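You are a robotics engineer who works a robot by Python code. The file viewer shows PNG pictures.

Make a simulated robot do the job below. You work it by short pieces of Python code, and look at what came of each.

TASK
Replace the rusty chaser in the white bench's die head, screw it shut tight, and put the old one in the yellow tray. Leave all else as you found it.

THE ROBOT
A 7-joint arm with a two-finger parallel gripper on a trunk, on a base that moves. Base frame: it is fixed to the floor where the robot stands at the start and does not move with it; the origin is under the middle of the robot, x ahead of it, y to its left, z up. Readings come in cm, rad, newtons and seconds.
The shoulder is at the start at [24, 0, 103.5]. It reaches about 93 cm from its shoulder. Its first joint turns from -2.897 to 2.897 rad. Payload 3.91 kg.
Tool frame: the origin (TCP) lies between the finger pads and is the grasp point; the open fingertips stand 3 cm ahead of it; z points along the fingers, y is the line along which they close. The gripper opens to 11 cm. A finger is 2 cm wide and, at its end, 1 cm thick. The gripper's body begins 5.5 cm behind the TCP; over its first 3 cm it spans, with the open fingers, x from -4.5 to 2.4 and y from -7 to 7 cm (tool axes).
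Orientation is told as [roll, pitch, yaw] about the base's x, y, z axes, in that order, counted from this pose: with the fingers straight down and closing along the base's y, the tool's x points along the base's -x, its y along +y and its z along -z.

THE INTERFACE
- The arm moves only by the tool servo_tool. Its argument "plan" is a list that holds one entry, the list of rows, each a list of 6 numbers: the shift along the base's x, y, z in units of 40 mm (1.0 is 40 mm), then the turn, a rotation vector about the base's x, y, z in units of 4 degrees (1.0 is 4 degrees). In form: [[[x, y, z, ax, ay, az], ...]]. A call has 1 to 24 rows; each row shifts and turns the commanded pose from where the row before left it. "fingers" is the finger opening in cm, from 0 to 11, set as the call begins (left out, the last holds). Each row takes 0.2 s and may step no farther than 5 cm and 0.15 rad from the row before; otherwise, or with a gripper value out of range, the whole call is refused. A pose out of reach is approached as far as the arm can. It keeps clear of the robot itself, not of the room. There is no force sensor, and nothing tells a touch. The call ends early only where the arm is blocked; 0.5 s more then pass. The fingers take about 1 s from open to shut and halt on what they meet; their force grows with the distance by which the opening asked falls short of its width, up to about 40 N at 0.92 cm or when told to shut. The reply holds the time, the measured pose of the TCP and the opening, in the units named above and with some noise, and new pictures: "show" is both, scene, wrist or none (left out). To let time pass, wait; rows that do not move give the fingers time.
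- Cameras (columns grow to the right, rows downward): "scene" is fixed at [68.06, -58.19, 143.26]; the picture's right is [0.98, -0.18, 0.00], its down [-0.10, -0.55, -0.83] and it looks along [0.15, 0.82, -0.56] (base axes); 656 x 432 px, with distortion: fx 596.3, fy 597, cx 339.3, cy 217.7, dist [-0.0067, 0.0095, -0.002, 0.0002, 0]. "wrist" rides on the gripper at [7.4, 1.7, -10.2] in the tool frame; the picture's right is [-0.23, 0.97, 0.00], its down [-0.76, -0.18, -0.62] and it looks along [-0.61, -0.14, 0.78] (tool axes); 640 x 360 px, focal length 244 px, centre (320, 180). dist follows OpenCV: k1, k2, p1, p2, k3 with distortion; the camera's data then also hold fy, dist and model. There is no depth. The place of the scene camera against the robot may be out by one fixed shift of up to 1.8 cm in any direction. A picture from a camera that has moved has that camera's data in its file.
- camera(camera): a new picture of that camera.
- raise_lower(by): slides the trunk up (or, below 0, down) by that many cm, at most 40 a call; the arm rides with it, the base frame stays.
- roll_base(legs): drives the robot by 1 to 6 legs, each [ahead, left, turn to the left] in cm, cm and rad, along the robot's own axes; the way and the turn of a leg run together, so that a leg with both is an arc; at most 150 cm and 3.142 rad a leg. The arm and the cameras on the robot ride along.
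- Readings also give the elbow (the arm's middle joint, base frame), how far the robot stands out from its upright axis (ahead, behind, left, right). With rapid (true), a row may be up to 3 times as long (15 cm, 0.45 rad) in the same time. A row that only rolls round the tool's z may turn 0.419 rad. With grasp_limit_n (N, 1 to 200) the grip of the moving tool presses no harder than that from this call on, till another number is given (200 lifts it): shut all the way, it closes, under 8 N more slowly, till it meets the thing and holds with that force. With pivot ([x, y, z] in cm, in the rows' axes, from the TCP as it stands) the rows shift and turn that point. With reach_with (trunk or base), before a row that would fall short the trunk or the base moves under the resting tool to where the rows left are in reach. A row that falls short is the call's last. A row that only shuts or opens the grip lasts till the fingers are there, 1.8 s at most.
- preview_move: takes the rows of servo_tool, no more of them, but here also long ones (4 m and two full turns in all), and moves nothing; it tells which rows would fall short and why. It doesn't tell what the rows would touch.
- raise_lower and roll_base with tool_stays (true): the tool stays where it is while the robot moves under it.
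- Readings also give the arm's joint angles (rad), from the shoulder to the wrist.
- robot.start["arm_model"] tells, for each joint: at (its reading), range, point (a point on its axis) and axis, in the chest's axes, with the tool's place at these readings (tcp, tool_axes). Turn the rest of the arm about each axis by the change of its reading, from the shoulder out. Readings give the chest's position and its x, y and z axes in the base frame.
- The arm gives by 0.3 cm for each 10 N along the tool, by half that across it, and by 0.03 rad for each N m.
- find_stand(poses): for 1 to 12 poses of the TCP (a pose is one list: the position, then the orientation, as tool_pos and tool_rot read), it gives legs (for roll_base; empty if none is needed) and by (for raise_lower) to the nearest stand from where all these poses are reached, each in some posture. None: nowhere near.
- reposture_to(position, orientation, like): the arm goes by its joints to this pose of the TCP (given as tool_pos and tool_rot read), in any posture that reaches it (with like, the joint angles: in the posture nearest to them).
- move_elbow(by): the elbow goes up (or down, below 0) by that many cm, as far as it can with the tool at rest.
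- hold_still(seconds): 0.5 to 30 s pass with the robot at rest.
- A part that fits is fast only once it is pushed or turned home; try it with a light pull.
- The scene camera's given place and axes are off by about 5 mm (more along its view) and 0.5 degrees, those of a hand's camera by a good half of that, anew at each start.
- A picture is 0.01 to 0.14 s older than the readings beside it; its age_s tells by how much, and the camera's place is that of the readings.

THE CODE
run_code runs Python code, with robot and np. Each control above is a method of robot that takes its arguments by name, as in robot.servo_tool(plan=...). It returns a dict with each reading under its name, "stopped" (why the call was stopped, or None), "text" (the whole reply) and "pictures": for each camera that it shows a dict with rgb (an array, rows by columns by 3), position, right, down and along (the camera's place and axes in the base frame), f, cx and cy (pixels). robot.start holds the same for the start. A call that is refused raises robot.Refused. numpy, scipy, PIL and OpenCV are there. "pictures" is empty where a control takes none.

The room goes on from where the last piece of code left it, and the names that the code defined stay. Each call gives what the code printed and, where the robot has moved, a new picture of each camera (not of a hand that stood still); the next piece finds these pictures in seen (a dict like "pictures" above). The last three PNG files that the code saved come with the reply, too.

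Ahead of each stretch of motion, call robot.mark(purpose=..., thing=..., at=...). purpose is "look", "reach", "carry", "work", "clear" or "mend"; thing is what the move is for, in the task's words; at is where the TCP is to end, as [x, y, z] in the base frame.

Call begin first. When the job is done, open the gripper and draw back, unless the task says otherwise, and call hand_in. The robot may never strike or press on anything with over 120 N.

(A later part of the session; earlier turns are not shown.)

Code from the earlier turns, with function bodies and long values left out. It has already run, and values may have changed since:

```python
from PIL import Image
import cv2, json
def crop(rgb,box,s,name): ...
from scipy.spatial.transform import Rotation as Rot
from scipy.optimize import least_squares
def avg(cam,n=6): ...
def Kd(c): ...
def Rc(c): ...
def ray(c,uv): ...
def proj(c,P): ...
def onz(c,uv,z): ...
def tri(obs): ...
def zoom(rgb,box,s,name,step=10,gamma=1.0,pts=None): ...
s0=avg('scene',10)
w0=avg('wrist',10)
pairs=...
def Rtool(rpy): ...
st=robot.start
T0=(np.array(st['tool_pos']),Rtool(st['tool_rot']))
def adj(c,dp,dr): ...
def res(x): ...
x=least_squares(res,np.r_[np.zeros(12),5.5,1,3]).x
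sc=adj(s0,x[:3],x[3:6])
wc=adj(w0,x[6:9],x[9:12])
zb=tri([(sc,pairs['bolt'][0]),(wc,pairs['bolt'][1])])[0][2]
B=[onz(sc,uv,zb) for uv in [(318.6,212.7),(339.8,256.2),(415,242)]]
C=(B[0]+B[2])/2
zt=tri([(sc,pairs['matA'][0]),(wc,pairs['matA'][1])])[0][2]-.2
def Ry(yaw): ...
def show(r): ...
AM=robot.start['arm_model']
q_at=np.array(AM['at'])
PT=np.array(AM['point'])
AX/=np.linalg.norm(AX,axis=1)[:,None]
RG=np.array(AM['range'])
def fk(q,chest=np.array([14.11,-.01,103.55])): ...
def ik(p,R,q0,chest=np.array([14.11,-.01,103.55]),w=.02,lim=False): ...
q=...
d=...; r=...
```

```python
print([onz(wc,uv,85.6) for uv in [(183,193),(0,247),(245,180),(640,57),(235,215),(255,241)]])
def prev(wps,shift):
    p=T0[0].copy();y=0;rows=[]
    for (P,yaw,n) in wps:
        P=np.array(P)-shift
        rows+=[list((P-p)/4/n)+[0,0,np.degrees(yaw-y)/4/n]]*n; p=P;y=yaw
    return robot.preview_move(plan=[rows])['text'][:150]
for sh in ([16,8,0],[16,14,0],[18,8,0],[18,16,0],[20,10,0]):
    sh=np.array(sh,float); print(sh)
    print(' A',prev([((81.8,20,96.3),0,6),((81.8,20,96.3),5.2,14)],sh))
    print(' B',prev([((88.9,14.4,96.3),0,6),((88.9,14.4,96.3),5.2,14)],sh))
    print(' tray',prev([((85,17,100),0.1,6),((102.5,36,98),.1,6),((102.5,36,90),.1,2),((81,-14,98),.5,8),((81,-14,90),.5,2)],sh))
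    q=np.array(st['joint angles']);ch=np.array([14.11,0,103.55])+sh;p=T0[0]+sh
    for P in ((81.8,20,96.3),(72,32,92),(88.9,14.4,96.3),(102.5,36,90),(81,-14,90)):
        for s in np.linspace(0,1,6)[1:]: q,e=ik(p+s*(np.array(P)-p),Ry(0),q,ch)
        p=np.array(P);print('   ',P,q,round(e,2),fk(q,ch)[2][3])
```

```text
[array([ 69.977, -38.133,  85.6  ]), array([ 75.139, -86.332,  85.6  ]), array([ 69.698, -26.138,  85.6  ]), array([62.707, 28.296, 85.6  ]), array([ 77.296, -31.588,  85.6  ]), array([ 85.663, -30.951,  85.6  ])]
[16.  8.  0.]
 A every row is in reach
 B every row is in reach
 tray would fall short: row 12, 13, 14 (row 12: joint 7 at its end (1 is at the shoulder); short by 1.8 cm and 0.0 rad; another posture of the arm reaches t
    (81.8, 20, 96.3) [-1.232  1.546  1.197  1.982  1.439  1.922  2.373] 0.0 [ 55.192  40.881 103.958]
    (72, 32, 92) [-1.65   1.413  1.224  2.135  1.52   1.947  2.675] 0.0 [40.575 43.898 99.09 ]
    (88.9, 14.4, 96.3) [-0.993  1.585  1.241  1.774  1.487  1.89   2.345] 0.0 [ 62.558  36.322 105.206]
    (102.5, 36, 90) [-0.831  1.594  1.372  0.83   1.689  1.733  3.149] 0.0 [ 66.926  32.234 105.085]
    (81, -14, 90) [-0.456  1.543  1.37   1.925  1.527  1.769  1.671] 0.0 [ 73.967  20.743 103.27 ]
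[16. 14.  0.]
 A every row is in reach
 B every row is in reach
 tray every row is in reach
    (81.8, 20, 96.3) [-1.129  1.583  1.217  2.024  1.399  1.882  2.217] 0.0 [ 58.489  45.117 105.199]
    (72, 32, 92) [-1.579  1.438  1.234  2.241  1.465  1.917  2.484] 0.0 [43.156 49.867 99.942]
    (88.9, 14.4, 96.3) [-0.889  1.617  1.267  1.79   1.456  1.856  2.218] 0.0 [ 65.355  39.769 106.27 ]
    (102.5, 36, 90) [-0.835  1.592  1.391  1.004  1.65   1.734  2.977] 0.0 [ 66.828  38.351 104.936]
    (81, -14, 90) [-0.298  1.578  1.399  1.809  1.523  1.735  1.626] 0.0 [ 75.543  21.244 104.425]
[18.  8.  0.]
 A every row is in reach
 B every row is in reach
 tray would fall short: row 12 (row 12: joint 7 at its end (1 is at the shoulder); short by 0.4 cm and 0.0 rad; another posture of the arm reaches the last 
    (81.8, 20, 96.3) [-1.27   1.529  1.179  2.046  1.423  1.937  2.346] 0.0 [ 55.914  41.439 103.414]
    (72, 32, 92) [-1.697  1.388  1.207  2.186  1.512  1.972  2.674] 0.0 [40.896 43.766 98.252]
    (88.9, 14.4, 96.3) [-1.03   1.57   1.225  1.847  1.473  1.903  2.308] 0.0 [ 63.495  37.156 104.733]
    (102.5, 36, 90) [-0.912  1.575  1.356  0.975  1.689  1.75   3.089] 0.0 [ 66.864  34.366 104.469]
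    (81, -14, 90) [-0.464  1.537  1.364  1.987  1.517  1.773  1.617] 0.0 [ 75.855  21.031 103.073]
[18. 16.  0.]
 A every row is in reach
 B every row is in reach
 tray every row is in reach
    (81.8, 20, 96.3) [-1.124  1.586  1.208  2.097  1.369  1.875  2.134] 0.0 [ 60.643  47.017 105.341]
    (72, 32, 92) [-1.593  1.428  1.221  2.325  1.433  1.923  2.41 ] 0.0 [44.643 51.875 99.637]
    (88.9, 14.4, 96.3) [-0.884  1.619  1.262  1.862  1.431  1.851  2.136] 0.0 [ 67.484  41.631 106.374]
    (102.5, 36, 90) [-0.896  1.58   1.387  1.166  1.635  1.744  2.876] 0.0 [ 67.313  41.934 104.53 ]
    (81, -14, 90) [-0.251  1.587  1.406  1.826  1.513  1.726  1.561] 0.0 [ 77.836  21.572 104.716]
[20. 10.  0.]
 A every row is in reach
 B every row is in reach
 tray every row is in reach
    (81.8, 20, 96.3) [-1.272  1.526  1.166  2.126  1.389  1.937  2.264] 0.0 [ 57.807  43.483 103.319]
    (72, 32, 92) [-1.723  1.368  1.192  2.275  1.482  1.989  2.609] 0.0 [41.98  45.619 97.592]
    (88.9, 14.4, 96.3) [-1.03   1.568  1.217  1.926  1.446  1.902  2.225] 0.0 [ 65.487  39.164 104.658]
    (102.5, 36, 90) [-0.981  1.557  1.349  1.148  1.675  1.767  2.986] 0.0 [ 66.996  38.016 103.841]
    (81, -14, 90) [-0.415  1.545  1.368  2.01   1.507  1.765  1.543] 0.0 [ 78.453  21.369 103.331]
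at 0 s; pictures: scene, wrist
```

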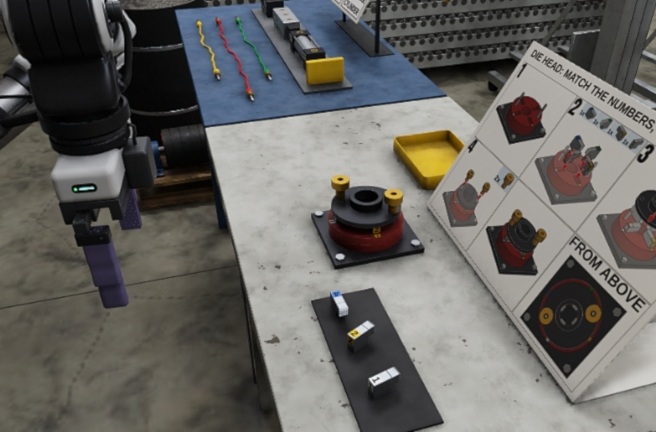

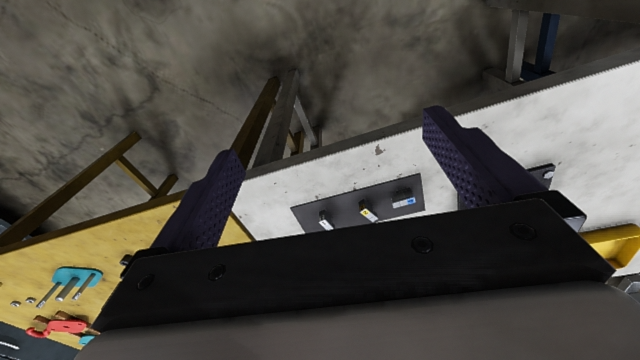

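```python
robot.mark(purpose='reach',thing='die head nut',at=[71.9,7.9,107.8])
r=robot.roll_base(legs=[[17,17,0]]); print(r['text'])
V=[dict(c=w0,p=T0[0],R=T0[1],w=11.0)]
def snap(r,n=5):
    c=avg('wrist',n); v=dict(c=c,p=np.array(r['tool_pos']),R=Rtool(r['tool_rot']),w=r['gripper_width'],q=r['joint angles']); V.append(v)
    print('view',len(V)-1,'cam in tool',v['R'].T@(c['position']-v['p'])); return v
v=snap(r); s1=avg('scene',6)
zoom(v['c']['rgb'],(0,0,640,360),2,'a.png',step=20,gamma=.8)
```

```text
t: 2.2
tool_pos: [71.6, 8.47, 107.78]
tool_rot: [0.001, -0.001, 0.001]
gripper_width: 11.0
joint angles: [-0.867, 1.854, 0.97, 2.149, 0.983, 1.878, 1.681]
elbow: [64.85, 41.39, 115.53]
trunk travel left (down, up): [-55.0, 13.2]
robot x, y, heading: [16.85, 17.49, -0.001]
stands out: [59.3, 34.0, 34.0, 34.0]
chest position: [30.78, 17.54, 103.53]
chest axes: [[1.0, 0.0001, -0.0002], [-0.0001, 1.0, -0.0002], [0.0002, 0.0002, 1.0]]
view 1 cam in tool [  7.428   1.588 -10.146]
at 2 s; pictures: scene, wrist, a.png
```

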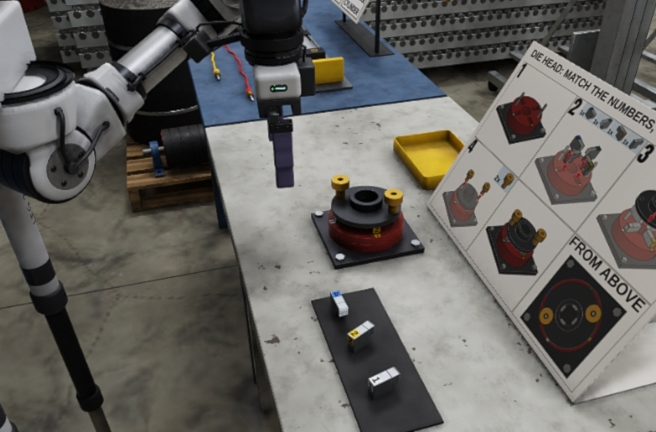

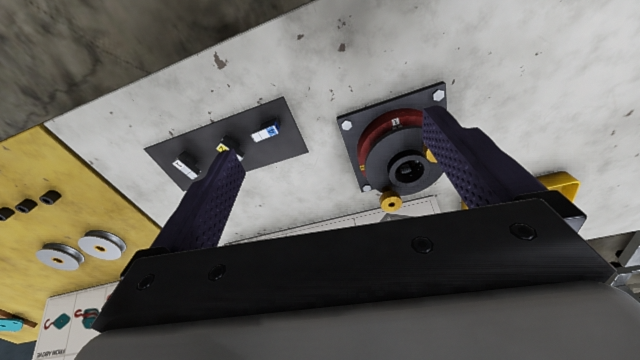

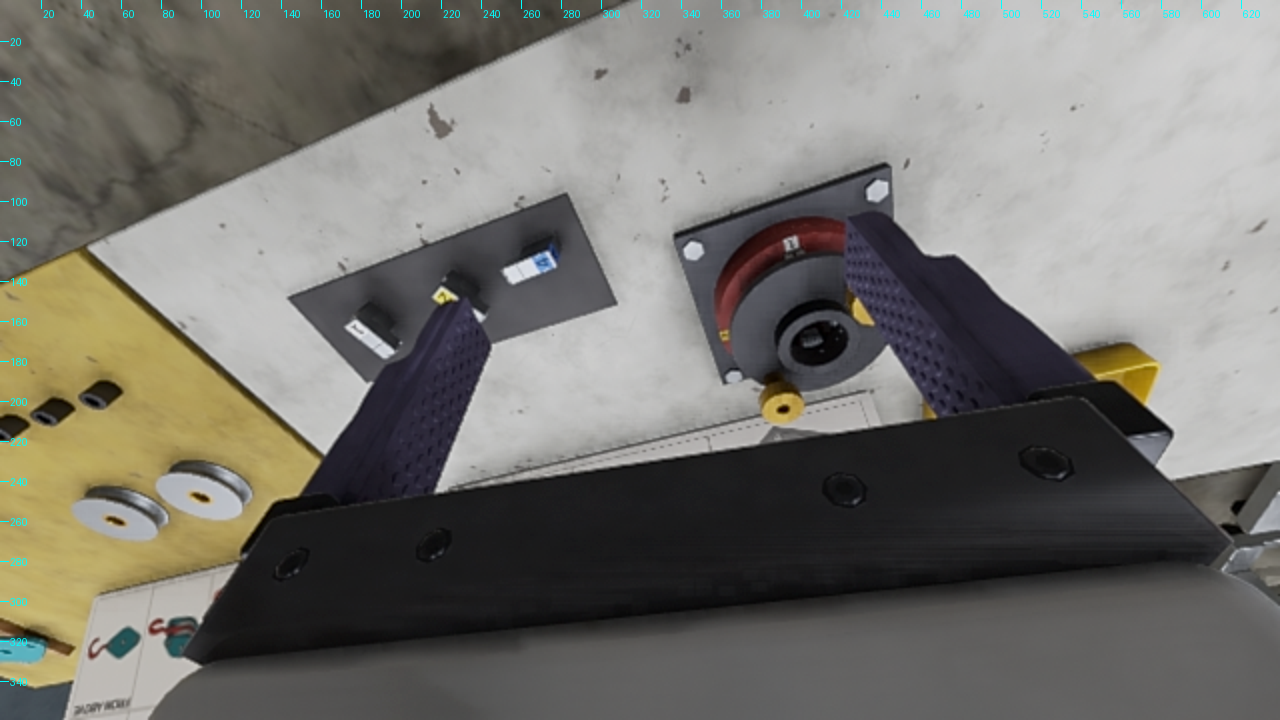

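```python
print(v['c']['position'],v['c']['position']-w0['position'],Rc(v['c']),Rc(w0))
zoom(v['c']['rgb'],(325,70,465,220),7,'a.png',gamma=.6)
zoom(v['c']['rgb'],(135,85,320,200),6,'b.png',gamma=.8)
zoom(s1['rgb'],(250,110,320,200),10,'c.png',gamma=.7)
```

```text
[ 64.16  10.04 117.92] [16.87 17.44  0.02] [[ 0.229  0.973  0.001]
 [ 0.76  -0.179  0.624]
 [ 0.608 -0.142 -0.781]] [[ 0.23   0.973  0.   ]
 [ 0.761 -0.18   0.623]
 [ 0.607 -0.143 -0.782]]
at 2 s; pictures: a.png, b.png, c.png
```

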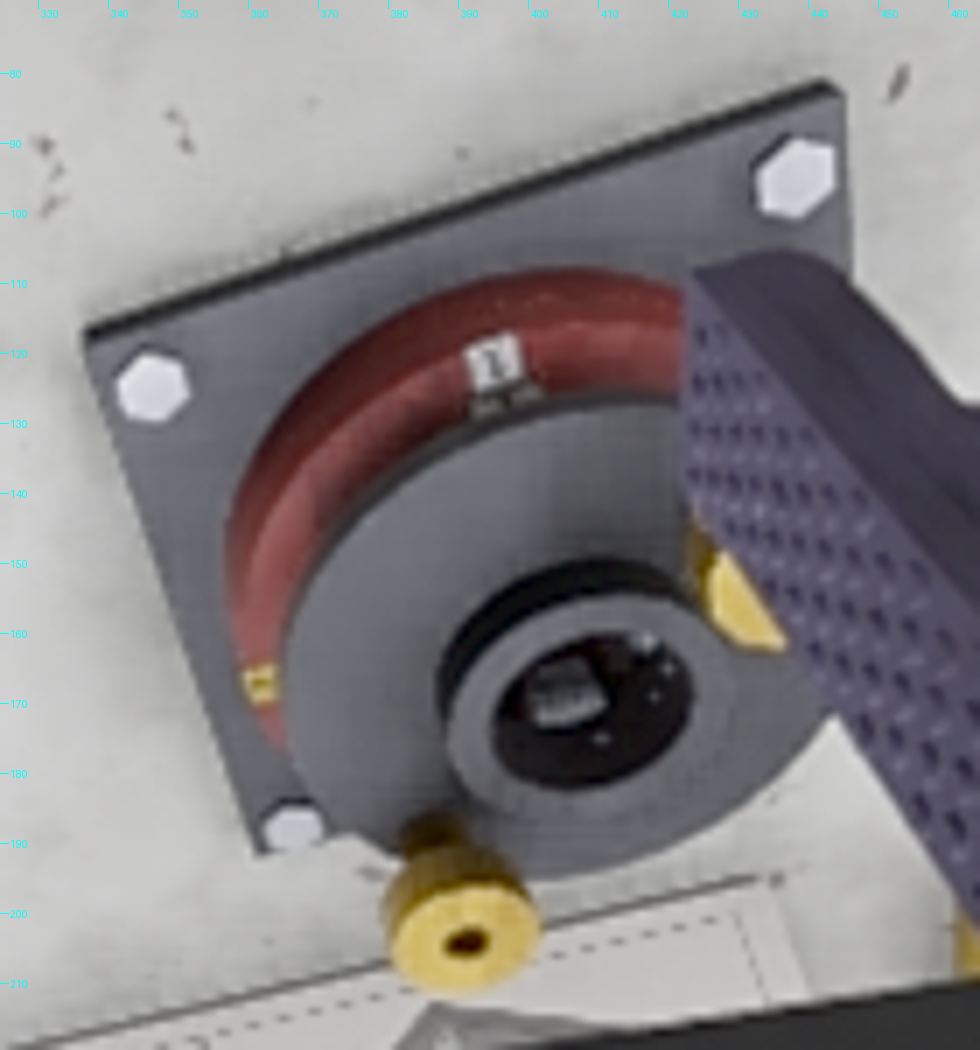

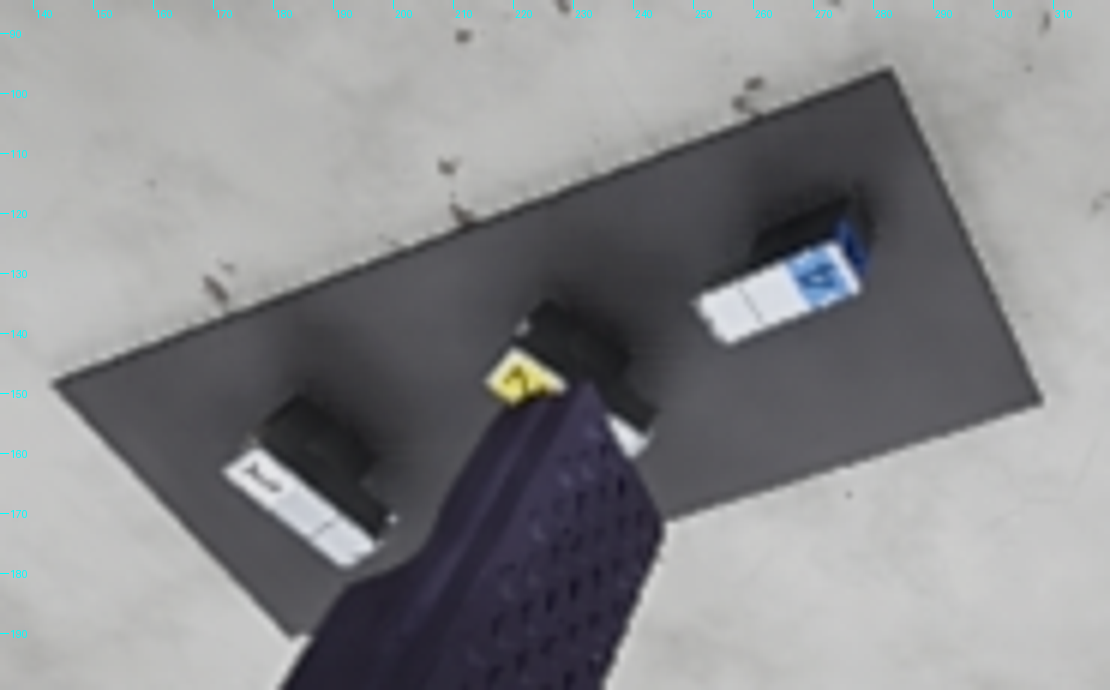

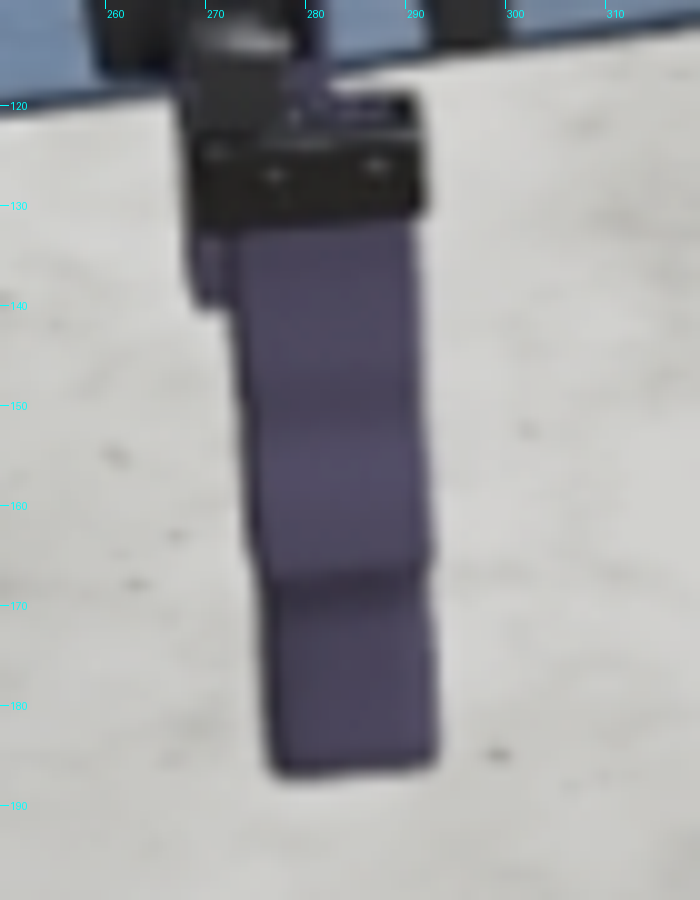

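```python
OBS={'s':dict(b0=(318.6,212.7),b1=(339.8,256.2),b2=(415,242),nB=(393.3,193.2),nA=(340,178.7),col=(365.7,195.6),matA=(311.0,300.4),matB=(373.0,287.5),l4=(335.5,293.4),l2=(353.8,333),l1=(375.3,379.3),p0=(310.8,213.2),p1=(334.2,265.7)),
0:dict(matA=(419.8,172.7),matB=(424.5,209.8),b0=(548.5,174.3),l4=(410.3,200.5),l2=(365.2,212),l1=(323.5,223),p0=(555,166),matC=(289.7,207.7)),
1:dict(b0=(438.2,95.2),b1=(346.5,125),b2=(366.6,188),nB=(391.2,204.2),matA=(281.2,95.8),matB=(306.4,151.6),matC=(141.3,148.3),l4=(269.2,130.5),l1=(176.3,164),p0=(445.3,83.2),p1=(336.3,118.3),col=(409.3,171.2))}
# nominal mount (tool frame)
MR=np.mean([Rc(v['c'])@v['R'] for v in V],0); u_,_,vt_=np.linalg.svd(MR); MR=u_@vt_
MP=np.array([7.45,1.68,-10.15])
FING=[(0,(1,-1),(232.6,147.6)),(0,(-1,-1),(246,171.3)),(0,(1,1),(423,108.3)),(0,(-1,1),(422.2,139))]
SF=[(0,(1,1),(121.5,229.5)),(0,(-1,1),(141,228))]
def toolpose(v):
    R=Rc(v['c']).T@MR; return v['c']['position']-R@MP,R
def wcam(v,m,e=np.zeros(6)):
    p,R=toolpose(v); R=Rot.from_rotvec(e[3:]).as_matrix()@R; p=p+e[:3]
    c=dict(v['c']); c['position']=p+R@(MP+m[:3]); M=MR@Rot.from_rotvec(m[3:6]).as_matrix().T@R.T
    c['right'],c['down'],c['along']=M; c['f']=v['c']['f']*(1+m[6]); return c
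def BA(extra=None,verbose=True,sp=.06):
    global sc,MM,PTS,EE,FG
    views=[k for k in OBS if k!='s']; names=sorted({n for o in OBS.values() for n in o})
    P0=[]
    for n in names:
        ob=[((sc if k=='s' else V[k]['c']),OBS[k][n]) for k in OBS if n in OBS[k]]
        P0.append(tri(ob)[0] if len(ob)>1 else onz(ob[0][0],ob[0][1],94.5))
    P0=np.array(P0); nv=len(views)
    def unpack(x): return x[:6],x[6:13],x[13:16],dict(zip(views,x[16:16+6*nv].reshape(-1,6))),dict(zip(names,x[16+6*nv:].reshape(-1,3)))
    def f(x,pr=False):
        s,m,fg,E,P=unpack(x); cs=adj(s0,s[:3],s[3:]); r=[]
        for k,o in OBS.items():
            c=cs if k=='s' else wcam(V[k],m,E[k]); d=proj(c,[P[n] for n in o])-np.array(list(o.values())); r+=list(d.ravel()/.5)
            if pr: print(k,{n:tuple(np.round(a,1).tolist()) for n,a in zip(o,d) if np.abs(a).max()>.6})
        for k,(sx,sy),uv in FING:
            p,R=toolpose(V[k]); d=proj(wcam(V[k],m),p+R@[sx*fg[1],sy*(V[k]['w']/2+fg[0]),fg[2]])[0]-uv; r+=list(d/.8)
            if pr: print('finger',k,sx,sy,d)
        for k,(sx,sy),uv in SF:
            p,R=toolpose(V[k]); r+=list((proj(cs,p+R@[sx*fg[1],sy*(V[k]['w']/2+fg[0]),fg[2]])[0]-uv)/1.)
        r+=list(s[:3]/1.1)+list(s[3:]/.007)+list(m[:3]/.25)+list(m[3:6]/.004)+[m[6]/.004,fg[0]/.25,(fg[1]-1)/.05,(fg[2]-3)/.1]
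        for k in views: r+=list(E[k][:3]/sp)+list(E[k][3:]/.001)
        if 'nA' in P and 'nB' in P: r+=[(P['nA'][2]-P['nB'][2])/.03]
        r+=[(P['b0'][2]-P['b1'][2])/.03,(P['b0'][2]-P['b2'][2])/.03,(P['matA'][2]-P['matB'][2])/.04,(P['matA'][2]-P['matC'][2])/.04]
        r+=list((P0-np.array([P[n] for n in names])).ravel()/20)
        if extra: r+=extra(P)
        return np.array(r)
    o=least_squares(f,np.r_[np.zeros(13),.1,1,3,np.zeros(6*nv),P0.ravel()],loss='soft_l1',f_scale=2,x_scale='jac')
    s,MM,FG,EE,PTS=unpack(o.x); sc=adj(s0,s[:3],s[3:])
    if verbose:
        f(o.x,True); print('scene',s,'mount',MM,'finger',FG,'cost',o.cost)
        for k in EE: print('e',k,EE[k])
        for n in names: print(n,PTS[n])
BA()
for v in V: print(toolpose(v)[0],v['p'])
```

```text
s {}
0 {}
1 {}
finger 0 1 -1 [0.286 0.453]
finger 0 -1 -1 [-0.019  1.458]
finger 0 1 1 [-0.094 -0.762]
finger 0 -1 1 [-0.216 -0.72 ]
scene [-0.786  0.801 -2.28  -0.004  0.001  0.001] mount [-0.047 -0.318  0.145  0.    -0.002 -0.002  0.002] finger [0.159 0.978 2.964] cost 11.158113990357148
e 0 [ 0.015 -0.047  0.029  0.    -0.    -0.   ]
e 1 [-0.009  0.035 -0.039  0.     0.     0.   ]
b0 [77.965 21.624 87.595]
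b1 [79.35   9.915 87.595]
b2 [91.068 11.319 87.596]
col [84.466 16.517 93.302]
l1 [ 78.955 -14.558  89.297]
l2 [77.995 -7.176 89.245]
l4 [77.005  0.144 89.304]
matA [73.984  2.423 86.55 ]
matB [82.819  3.426 86.559]
matC [ 76.679 -20.258  86.554]
nA [81.027 19.159 95.064]
nB [87.925 13.727 95.064]
p0 [76.864 22.55  87.069]
p1 [78.36   8.733 86.935]
[ 54.744  -9.07  107.752] [ 54.86  -9.15 107.8 ]
[ 71.63    8.385 107.78 ] [ 71.6    8.47 107.78]
at 2 s; pictures: none, as the robot has not moved
```

```python
CMD=dict(p=toolpose(V[1])[0].copy(),yaw=0.0)
def rows_to(wps,vmax=3.2,wmax=0.13,start=None,nmin=2):
    # wps: list of (pos,yaw); corner-rounded path, eased at both ends
    p0,y0=start if start else (CMD['p'],CMD['yaw'])
    X=np.array([np.r_[p0,y0]]+[np.r_[p,y] for p,y in wps],float)
    seg=np.array([max(np.linalg.norm(d[:3])/vmax,abs(d[3])/wmax,1e-6) for d in np.diff(X,axis=0)])
    S=np.r_[0,np.cumsum(seg)]; n=max(nmin,int(np.ceil(S[-1]))+ (2 if S[-1]>1.5 else 0))
    w=np.ones(n)
    if n>=4: w[0]=w[-1]=.35; w[1]=w[-2]=.75
    s=np.r_[0,np.cumsum(w)]/w.sum()*S[-1]
    Y=np.array([np.interp(s,S,X[:,i]) for i in range(4)]).T
    return np.diff(Y,axis=0)
def send(D,fingers=None,**kw):
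    D=np.atleast_2d(np.array(D,float)); r=None
    for i in range(0,len(D),24):
        d=D[i:i+24]; plan=[[[*(a[:3]/4).tolist(),0,0,float(np.degrees(a[3])/4)] for a in d]]
        k=dict(kw)
        if fingers is not None and i==0: k['fingers']=fingers
        r=robot.servo_tool(plan=plan,**k)
        CMD['p']=CMD['p']+d[:,:3].sum(0); CMD['yaw']+=d[:,3].sum()
        if r['stopped']: print('STOPPED',r['text']); break
    dy=(r['tool_rot'][2]-CMD['yaw']+np.pi)%(2*np.pi)-np.pi
    print('t',r['t'],'cmd',CMD['p'],round(CMD['yaw'],3),'meas',r['tool_pos'],r['tool_rot'],'dyaw %.3f'%dy,'w',r['gripper_width'],'q',r['joint angles'],'chest',r['chest position'])
    extra=[l for l in r['text'].split('\n') if l.split(':')[0] not in ('t','tool_pos','tool_rot','gripper_width','joint angles','elbow','trunk travel left (down, up)','robot x, y, heading','stands out','chest position','chest axes')]
    if extra: print(extra)
    global LAST; LAST=r
    return r
def go(wps,fingers=None,vmax=3.2,wmax=.13,nmin=2,**kw): return send(rows_to(wps,vmax,wmax,nmin=nmin),fingers,**kw)
def pv(D): return robot.preview_move(plan=[[[*(a[:3]/4).tolist(),0,0,float(np.degrees(a[3])/4)] for a in D]])['text']
W=[((81.1,19.3,101.5),-0.65)]
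print(pv(rows_to(W)))
robot.mark(purpose='reach',thing='die head nut',at=[81.1,19.3,101.5])
r=go(W,fingers=5.0)
v=snap(r); print(toolpose(v)[0])
zoom(v['c']['rgb'],(160,20,480,250),4,'a.png',gamma=.7)
```

```text
every row is in reach
t 4.6 cmd [ 81.1  19.3 101.5] -0.65 meas [81.11, 19.22, 101.51] [0.0, 0.0, -0.653] dyaw -0.003 w 4.97 q [-1.08, 1.778, 1.185, 2.012, 1.208, 1.819, 2.777] chest [30.66, 17.52, 103.25]
["joints allow a turn about the tool's z of: [0.175, -2.269]"]
view 2 cam in tool [  7.362   1.608 -10.26 ]
[ 81.157  19.144 101.61 ]
at 5 s; pictures: scene, wrist, a.png
```

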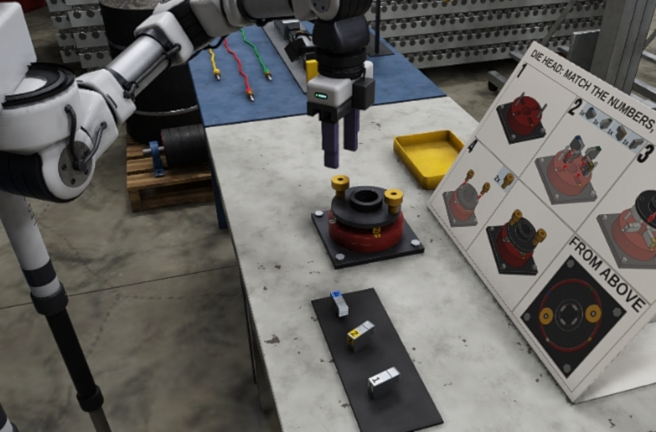

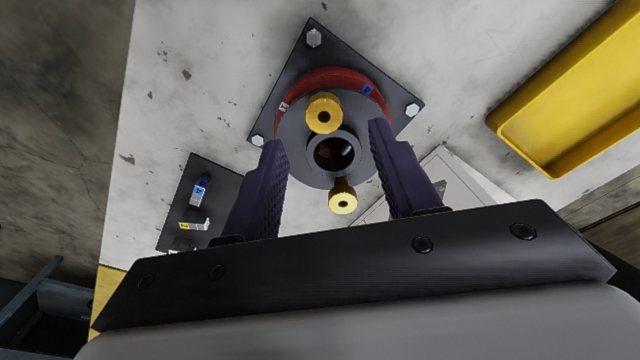

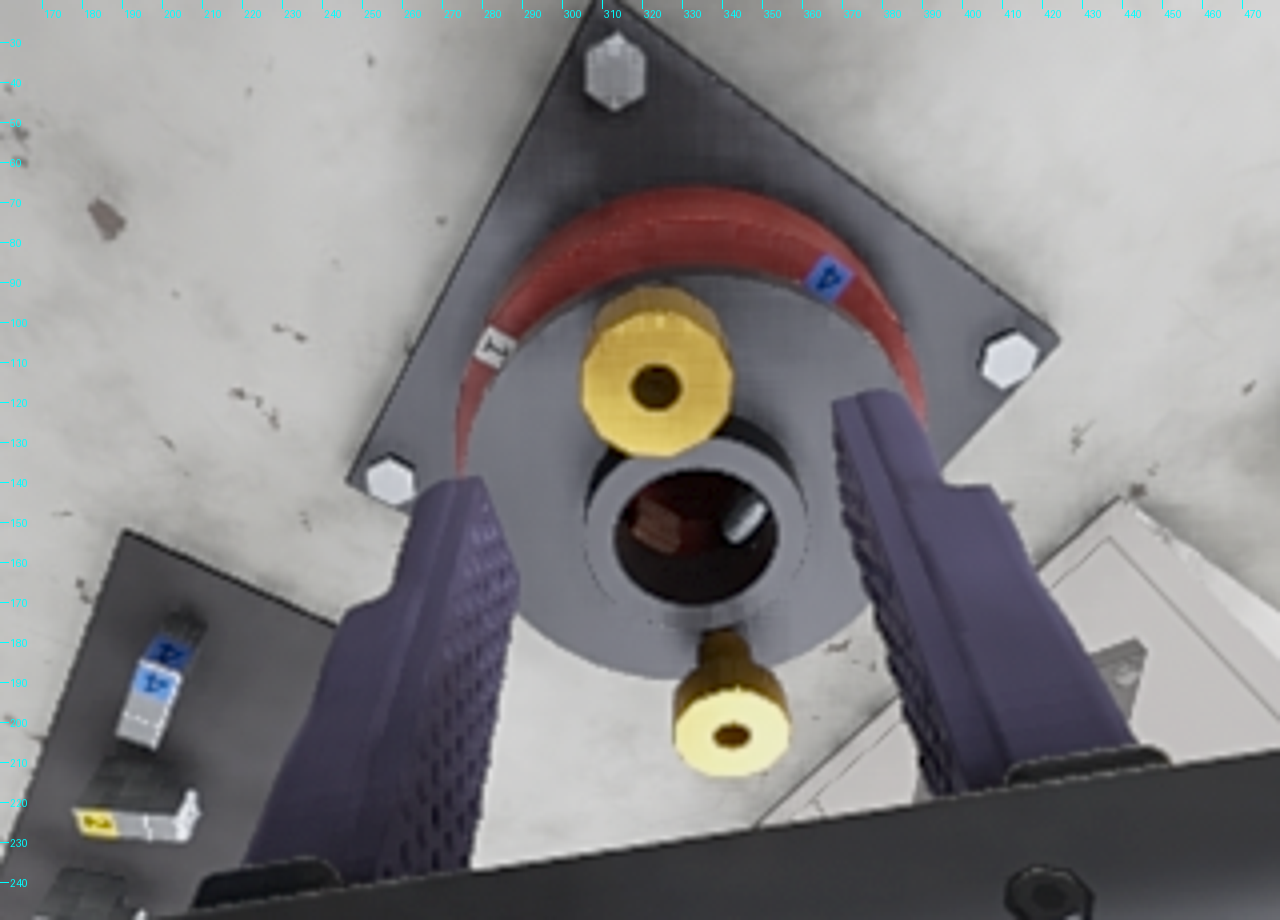

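```python
s2=avg('scene',6)
zoom(v['c']['rgb'],(265,85,385,220),8,'a.png',gamma=.8)
zoom(s2['rgb'],(310,115,410,225),9,'b.png',gamma=.7)
def blob(rgb,uv,rad,bright=True,ch=None):
    g=rgb.astype(float).mean(2) if ch is None else ch(rgb.astype(float))
    u,v_=uv; s=6; x0=int(u-rad);y0=int(v_-rad);n=int(2*rad)+2
    p=cv2.resize(g[y0:y0+n,x0:x0+n],None,fx=s,fy=s,interpolation=cv2.INTER_CUBIC)
    if not bright: p=-p
    yy,xx=np.mgrid[:p.shape[0],:p.shape[1]]; X=(xx+.5)/s-.5+x0;Y=(yy+.5)/s-.5+y0; d=np.hypot(X-u,Y-v_)
    hi=np.percentile(p[d<rad*.35],70); lo=np.median(p[(d>rad*.85)&(d<rad)])
    m=((p>(hi+lo)/2)&(d<rad)).astype(np.uint8); n_,lab=cv2.connectedComponents(m)
    l=np.bincount(lab[(d<rad*.4)&(m>0)]).argmax(); mm=lab==l
    return (round(float(X[mm].mean()),2),round(float(Y[mm].mean()),2))
g=v['c']['rgb']
for n,uv,rad,b in (('b0',(313.5,38),12,1),('b1',(257.5,139.5),9,1),('b3',(411.5,109.3),10,1),('nA',(323.5,116.2),10,0),('nB',(342.5,203),7,0)): print(n,blob(g,uv,rad,b))
for n,uv,rad,b in (('b0',(438.2,95.2),8,1),('b1',(346.5,125),8,1),('b2',(366.6,188),6,1),('nB',(391.2,204.2),5,0)): print(n,blob(V[1]['c']['rgb'],uv,rad,b))
for n,rad,b in (('b0',6,1),('b1',7,1),('b2',7,1),('nA',4,0),('nB',4,0)): print(n,blob(s0['rgb'],OBS['s'][n],rad,b))
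print(pv([[0,0,0,.3]]*19))
```

```text
b0 (313.46, 37.42)
b1 (257.27, 140.26)
b3 (413.01, 110.72)
nA (323.61, 116.37)
nB (342.55, 203.53)
b0 (438.44, 95.02)
b1 (346.24, 125.06)
b2 (366.9, 189.66)
nB (391.29, 204.25)
b0 (318.23, 210.67)
b1 (339.49, 256.11)
b2 (416.49, 240.96)
nA (339.91, 178.82)
nB (393.31, 193.25)
Traceback (most recent call last):
  File "code14", line 19, in <module>
    print(pv([[0,0,0,.3]]*19))
          ~~^^^^^^^^^^^^^^^^^
  File "code13", line 30, in pv
    def pv(D): return robot.preview_move(plan=[[[*(a[:3]/4).tolist(),0,0,float(np.degrees(a[3])/4)] for a in D]])['text']
                                                   ~~~~~^~
TypeError: unsupported operand type(s) for /: 'list' and 'int'
at 5 s; pictures: a.png, b.png
```

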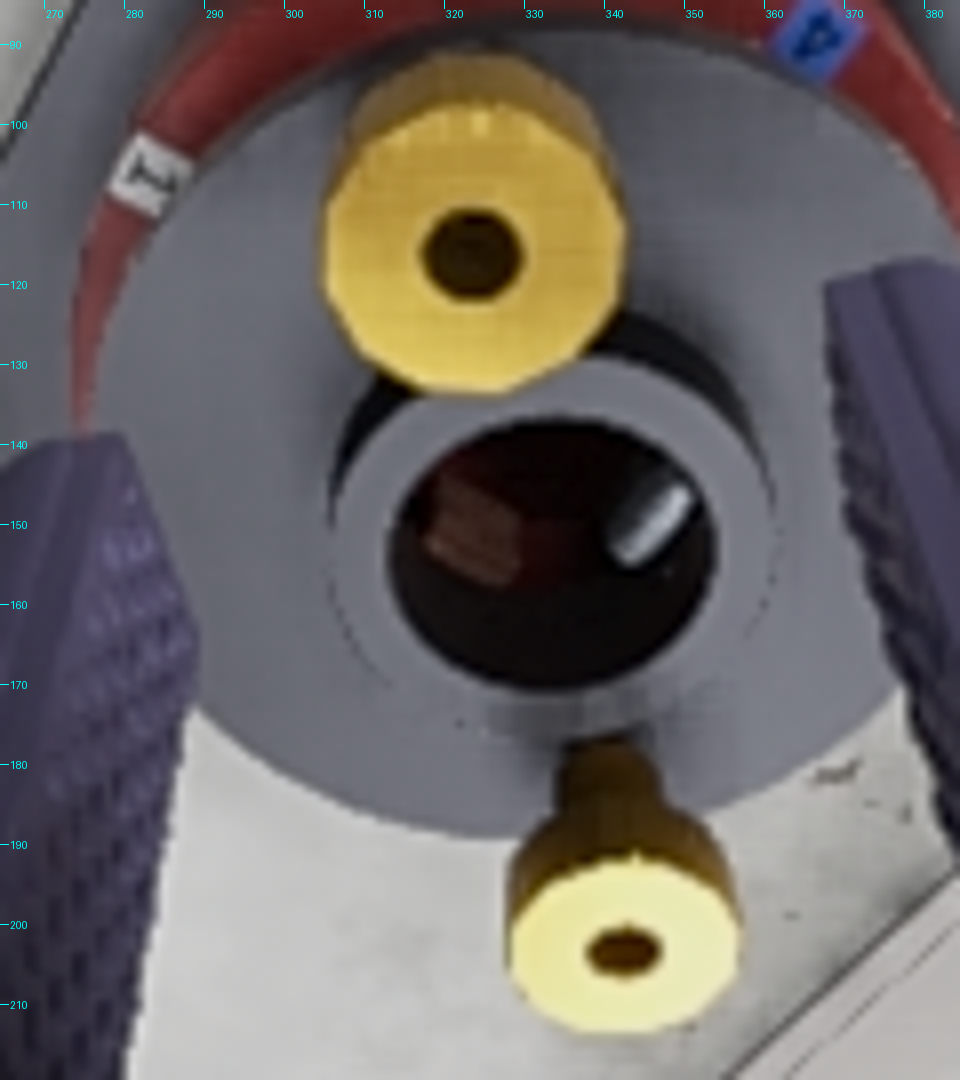

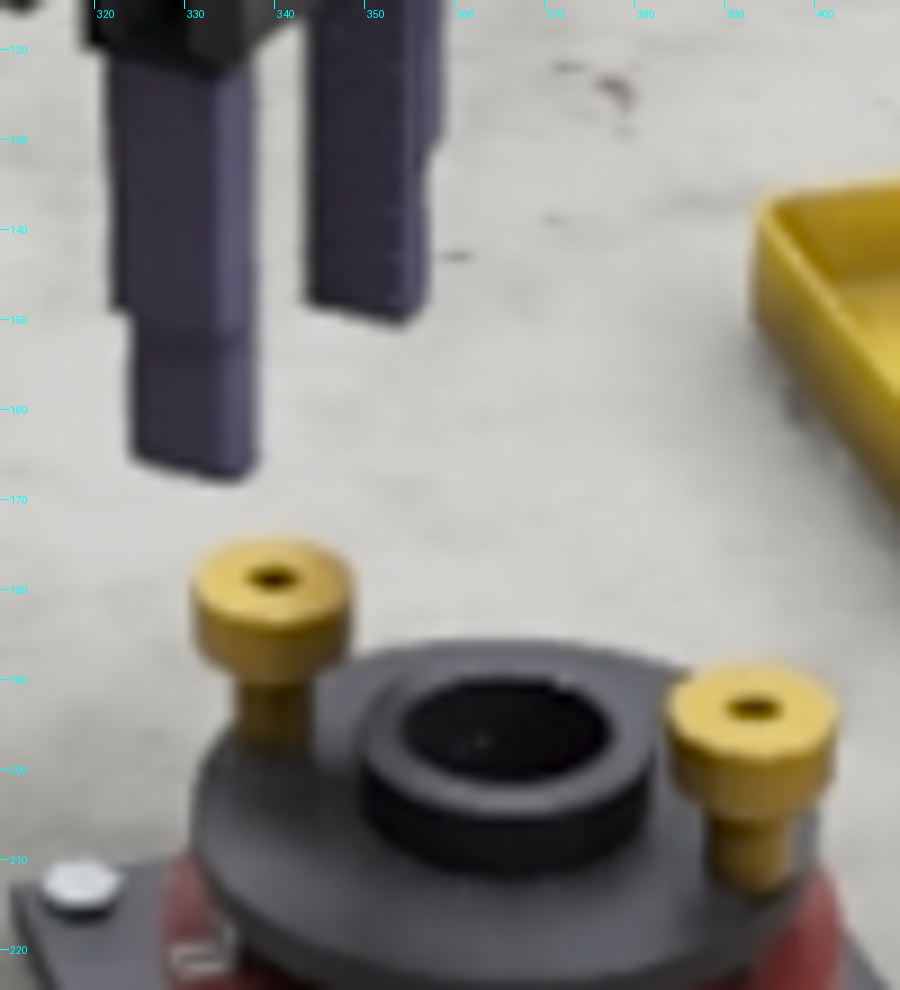

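```python
V[2]['cmd']=(CMD['p'].copy(),CMD['yaw'])
def toolpose(v):
    R=Rc(v['c']).T@MR; p=v['c']['position']-R@MP
    R=Rot.from_matrix(np.array([R,v['R']])).mean().as_matrix()
    L=[p,v['p']]
    if 'cmd' in v and not v.get('loaded'): L+=[v['cmd'][0]+BIAS]
    return np.mean(L,0),R
BIAS=np.zeros(3)
OBS[2]=dict(b0=(313.46,37.42),b1=(257.5,139.5),b3=(411.6,109.3),nA=(323.61,116.37),nB=(342.55,203.53),col=(333.6,154.3),matA=(190.3,152.2),l4=(198.5,190.5),l2=(183.5,225),p1=(246.2,139.7))
OBS['s'].update(nA=(339.91,178.82),nB=(393.31,193.25),b1=(339.6,256.1)); OBS[1].update(b0=(438.44,95.02),b1=(346.24,125.06),nB=(391.29,204.25))
FING+=[(2,(1,-1),(279.6,138.3)),(2,(-1,-1),(289.5,164)),(2,(1,1),(367.4,119.7))]
SF+=[(2,(1,1),(343.5,148.3)),(2,(-1,1),(354,150.8))]
def ex(P):
    r=[]
    if 'b3' in P: r+=list((P['b3']+P['b1']-P['b0']-P['b2'])/.03)
    r+=list(((P['nA']+P['nB'])/2-(P['b0']+P['b2'])/2)[:2]/.05)
    return r
BA(ex)
print(pv(np.array([[0,0,0,.3]]*19)))
```

```text
s {}
0 {}
1 {'l4': (0.6, 0.1)}
2 {}
finger 0 1 -1 [0.26  0.351]
finger 0 -1 -1 [-0.184  1.225]
finger 0 1 1 [-0.142 -0.381]
finger 0 -1 1 [-0.302 -0.548]
finger 2 1 -1 [ 0.059 -0.209]
finger 2 -1 -1 [-0.027  0.077]
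finger 2 1 1 [ 0.174 -0.132]
scene [-0.439  0.739 -2.203 -0.005  0.003  0.005] mount [-0.109 -0.316  0.216  0.002 -0.001 -0.004  0.001] finger [0.124 0.965 2.954] cost 16.42617471746555
e 0 [-0.019 -0.022  0.019  0.     0.    -0.   ]
e 1 [ 0.012  0.033 -0.079  0.     0.     0.   ]
e 2 [ 0.005 -0.019  0.036 -0.     0.    -0.   ]
b0 [77.891 21.635 87.516]
b1 [79.31   9.928 87.519]
b2 [91.032 11.332 87.517]
b3 [89.61  23.037 87.512]
col [84.436 16.505 93.261]
l1 [ 79.045 -14.548  89.196]
l2 [78.058 -7.162 89.153]
l4 [77.095  0.197 89.137]
matA [74.039  2.475 86.4  ]
matB [82.862  3.469 86.416]
matC [ 76.786 -20.296  86.408]
nA [80.985 19.205 94.974]
nB [87.925 13.748 94.978]
p0 [76.826 22.547 86.987]
p1 [78.365  8.727 86.879]
every row is in reach
at 5 s; pictures: scene, wrist
```

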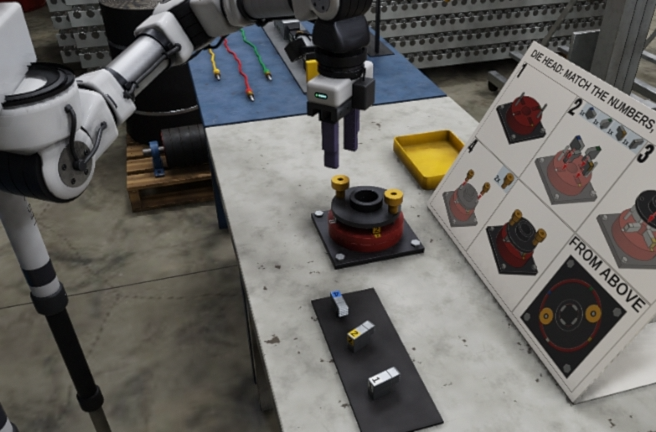

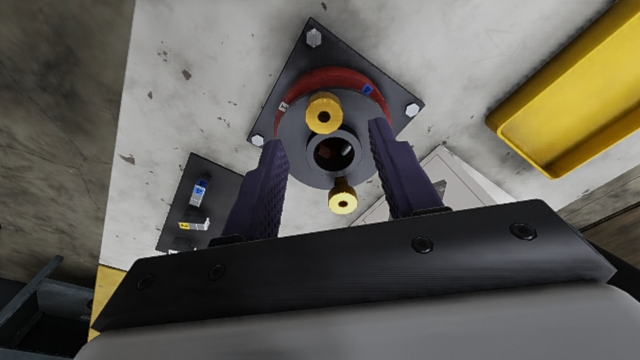

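```python
def cam(i): return wcam(V[i],MM,EE.get(i,np.zeros(6)))
def rectify(c,ctr,z,half,res=.02,gamma=1.):
    n=int(2*half/res); g=(np.arange(n)-n/2+.5)*res
    X,Y=np.meshgrid(ctr[0]+g,ctr[1]-g); uv=proj(c,np.c_[X.ravel(),Y.ravel(),np.full(X.size,z)]).astype(np.float32).reshape(n,n,2)
    return (255*(cv2.remap(c['rgb'],uv[...,0],uv[...,1],cv2.INTER_CUBIC)/255.)**gamma).astype(np.uint8)
def nutpoly(c,P,arc=None):
    th=np.radians(np.arange(0,360,2.)); rr=np.arange(1.0,1.55,.01)
    g=c['rgb'].astype(np.float32).mean(2); out=[]
    for t in th:
        uv=proj(c,np.c_[P[0]+rr*np.cos(t),P[1]+rr*np.sin(t),np.full(len(rr),P[2])]).astype(np.float32)
        p=cv2.remap(g,uv[None,:,0],uv[None,:,1],cv2.INTER_CUBIC)[0]; d=np.clip(-np.gradient(cv2.GaussianBlur(p[None],(0,0),2)[0]),0,None)
        k=d.argmax(); w=d*(np.abs(np.arange(len(rr))-k)<9); out.append(((w*rr).sum()/max(w.sum(),1e-6),d[k]))
    out=np.array(out); w=np.minimum(out[:,1],np.median(out[:,1]))
    if arc is not None: w=w*(np.cos(th-arc)>-.3)
    A=np.c_[np.ones_like(th),np.cos(th),np.sin(th),np.cos(12*th),np.sin(12*th),np.cos(2*th),np.sin(2*th)]
    x=np.linalg.lstsq(A*w[:,None],out[:,0]*w,rcond=None)[0]
    return dict(r=round(x[0],3),off=x[1:3],amp=round(np.hypot(x[3],x[4]),4),vertex_deg=round(np.degrees(np.arctan2(x[4],x[3]))/12%30,1))
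print(nutpoly(cam(2),PTS['nA']),nutpoly(cam(2),PTS['nB']))
Image.fromarray(np.hstack([rectify(cam(2),PTS['nA'],PTS['nA'][2],2,.008),rectify(cam(2),PTS['nB'],PTS['nB'][2],2,.008)])).save('a.png')
sc['rgb']=s0['rgb']
th=np.linspace(0,2*np.pi,40)
def circ(P,r,z): return np.c_[P[0]+r*np.cos(th),P[1]+r*np.sin(th),np.full(len(th),z)]
CT=(PTS['nA']+PTS['nB'])/2
pts=np.vstack([circ(PTS['nB'],1.3,94.97),circ(PTS['nB'],1.3,93.77),circ(PTS['nB'],.7,92.0),circ(CT,2.3,93.26),circ(CT,2.3,92.0),circ(CT,5.1,92.0),circ(CT,5.1,91.4),circ(CT,5.7,89.8)])
zoom(s0['rgb'],(315,165,420,260),10,'b.png',gamma=.6,pts=proj(sc,pts))
```

```text
{'r': np.float64(1.347), 'off': array([ 0.01 , -0.011]), 'amp': np.float64(0.0167), 'vertex_deg': np.float64(21.3)} {'r': np.float64(1.359), 'off': array([ 0.005, -0.018]), 'amp': np.float64(0.0089), 'vertex_deg': np.float64(22.6)}
at 5 s; pictures: a.png, b.png
```

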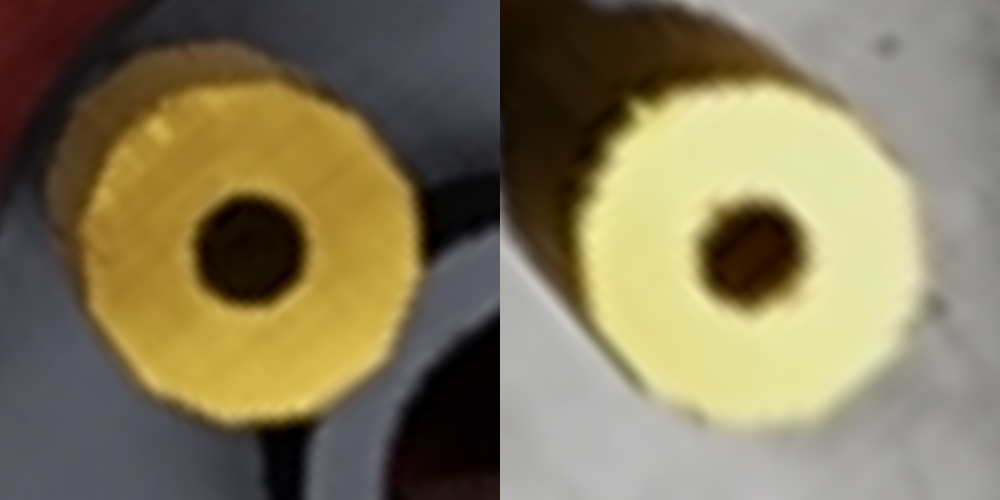

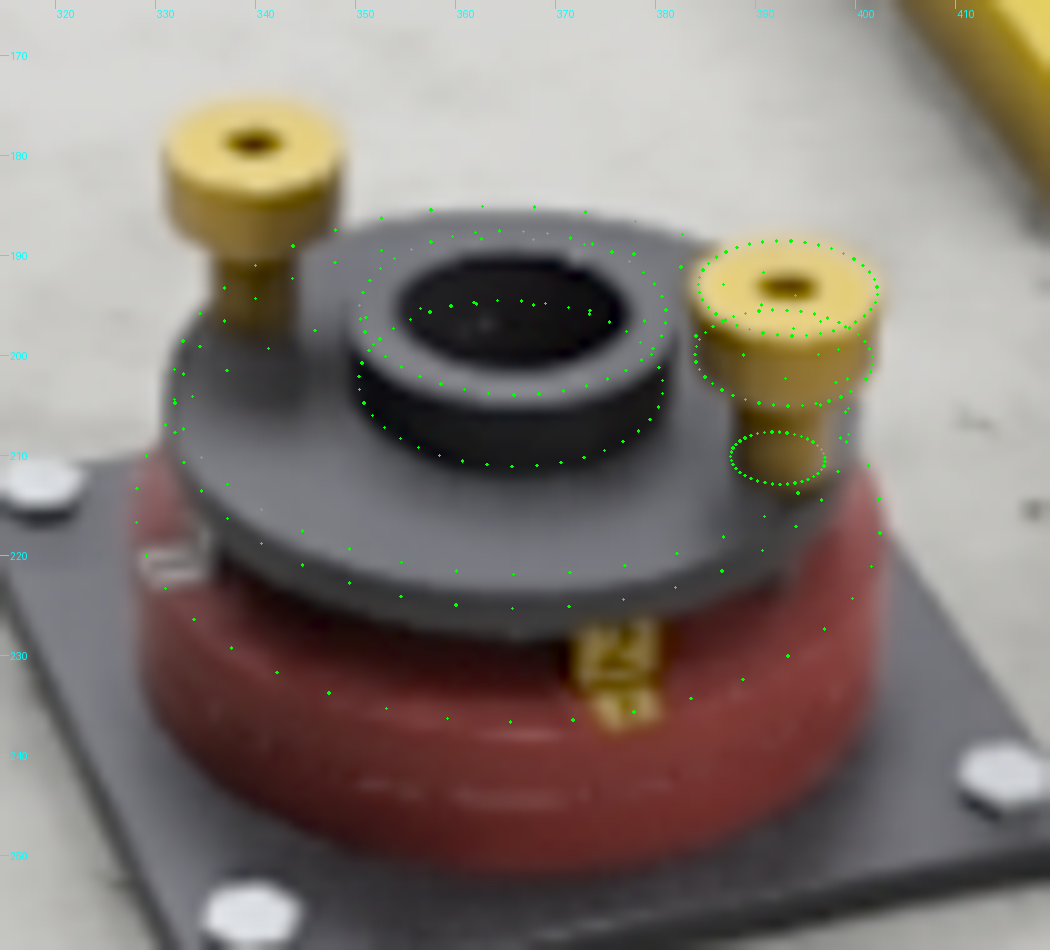

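```python
nA=PTS['nA'].copy(); nB=PTS['nB'].copy()
robot.mark(purpose='reach',thing='die head nut',at=[nA[0],nA[1],96.75])
r=go([((nA[0],nA[1],96.75),-0.41)],fingers=3.8,vmax=1.6)
def snap(r,n=5,loaded=False):
    c=avg('wrist',n); v=dict(c=c,p=np.array(r['tool_pos']),R=Rtool(r['tool_rot']),w=r['gripper_width'],q=r['joint angles'],ch=r['chest position'],cmd=(CMD['p'].copy(),CMD['yaw']),loaded=loaded); V.append(v)
    R=Rc(c).T@MR; print('view',len(V)-1,'tool from cam',c['position']-R@MP); return v
v=snap(r); c=wcam(v,MM)
names=list(PTS); zoom(v['c']['rgb'],(200,20,460,250),4.5,'a.png',gamma=.7,pts=proj(c,[PTS[n] for n in names]))
print(dict(zip(names,np.round(proj(c,[PTS[n] for n in names]),1).tolist())))
print(nutpoly(c,nA))
```

```text
t 6.1 cmd [80.985 19.205 96.75 ] -0.41 meas [80.85, 19.02, 96.71] [0.0, 0.002, -0.409] dyaw 0.001 w 3.81 q [-1.103, 1.745, 1.283, 2.08, 1.274, 1.733, 2.525] chest [30.66, 17.51, 103.25]
["joints allow a turn about the tool's z of: [0.524, -5.585]"]
view 3 tool from cam [80.907 19.117 96.766]
{'b0': [328.6, 49.5], 'b1': [232.6, 148.6], 'b2': [321.1, 214.2], 'b3': [414.2, 153.4], 'col': [324.9, 192.2], 'l1': [92.8, 256.5], 'l2': [114.6, 228.4], 'l4': [142.1, 193.1], 'matA': [140.6, 144.1], 'matB': [221.1, 195.1], 'matC': [70.8, 245.5], 'nA': [328.4, 154.0], 'nB': [322.6, 248.8], 'p0': [330.3, 25.2], 'p1': [218.0, 144.5]}
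{'r': np.float64(1.344), 'off': array([-0.027,  0.045]), 'amp': np.float64(0.0176), 'vertex_deg': np.float64(22.1)}
at 6 s; pictures: scene, wrist, a.png
```

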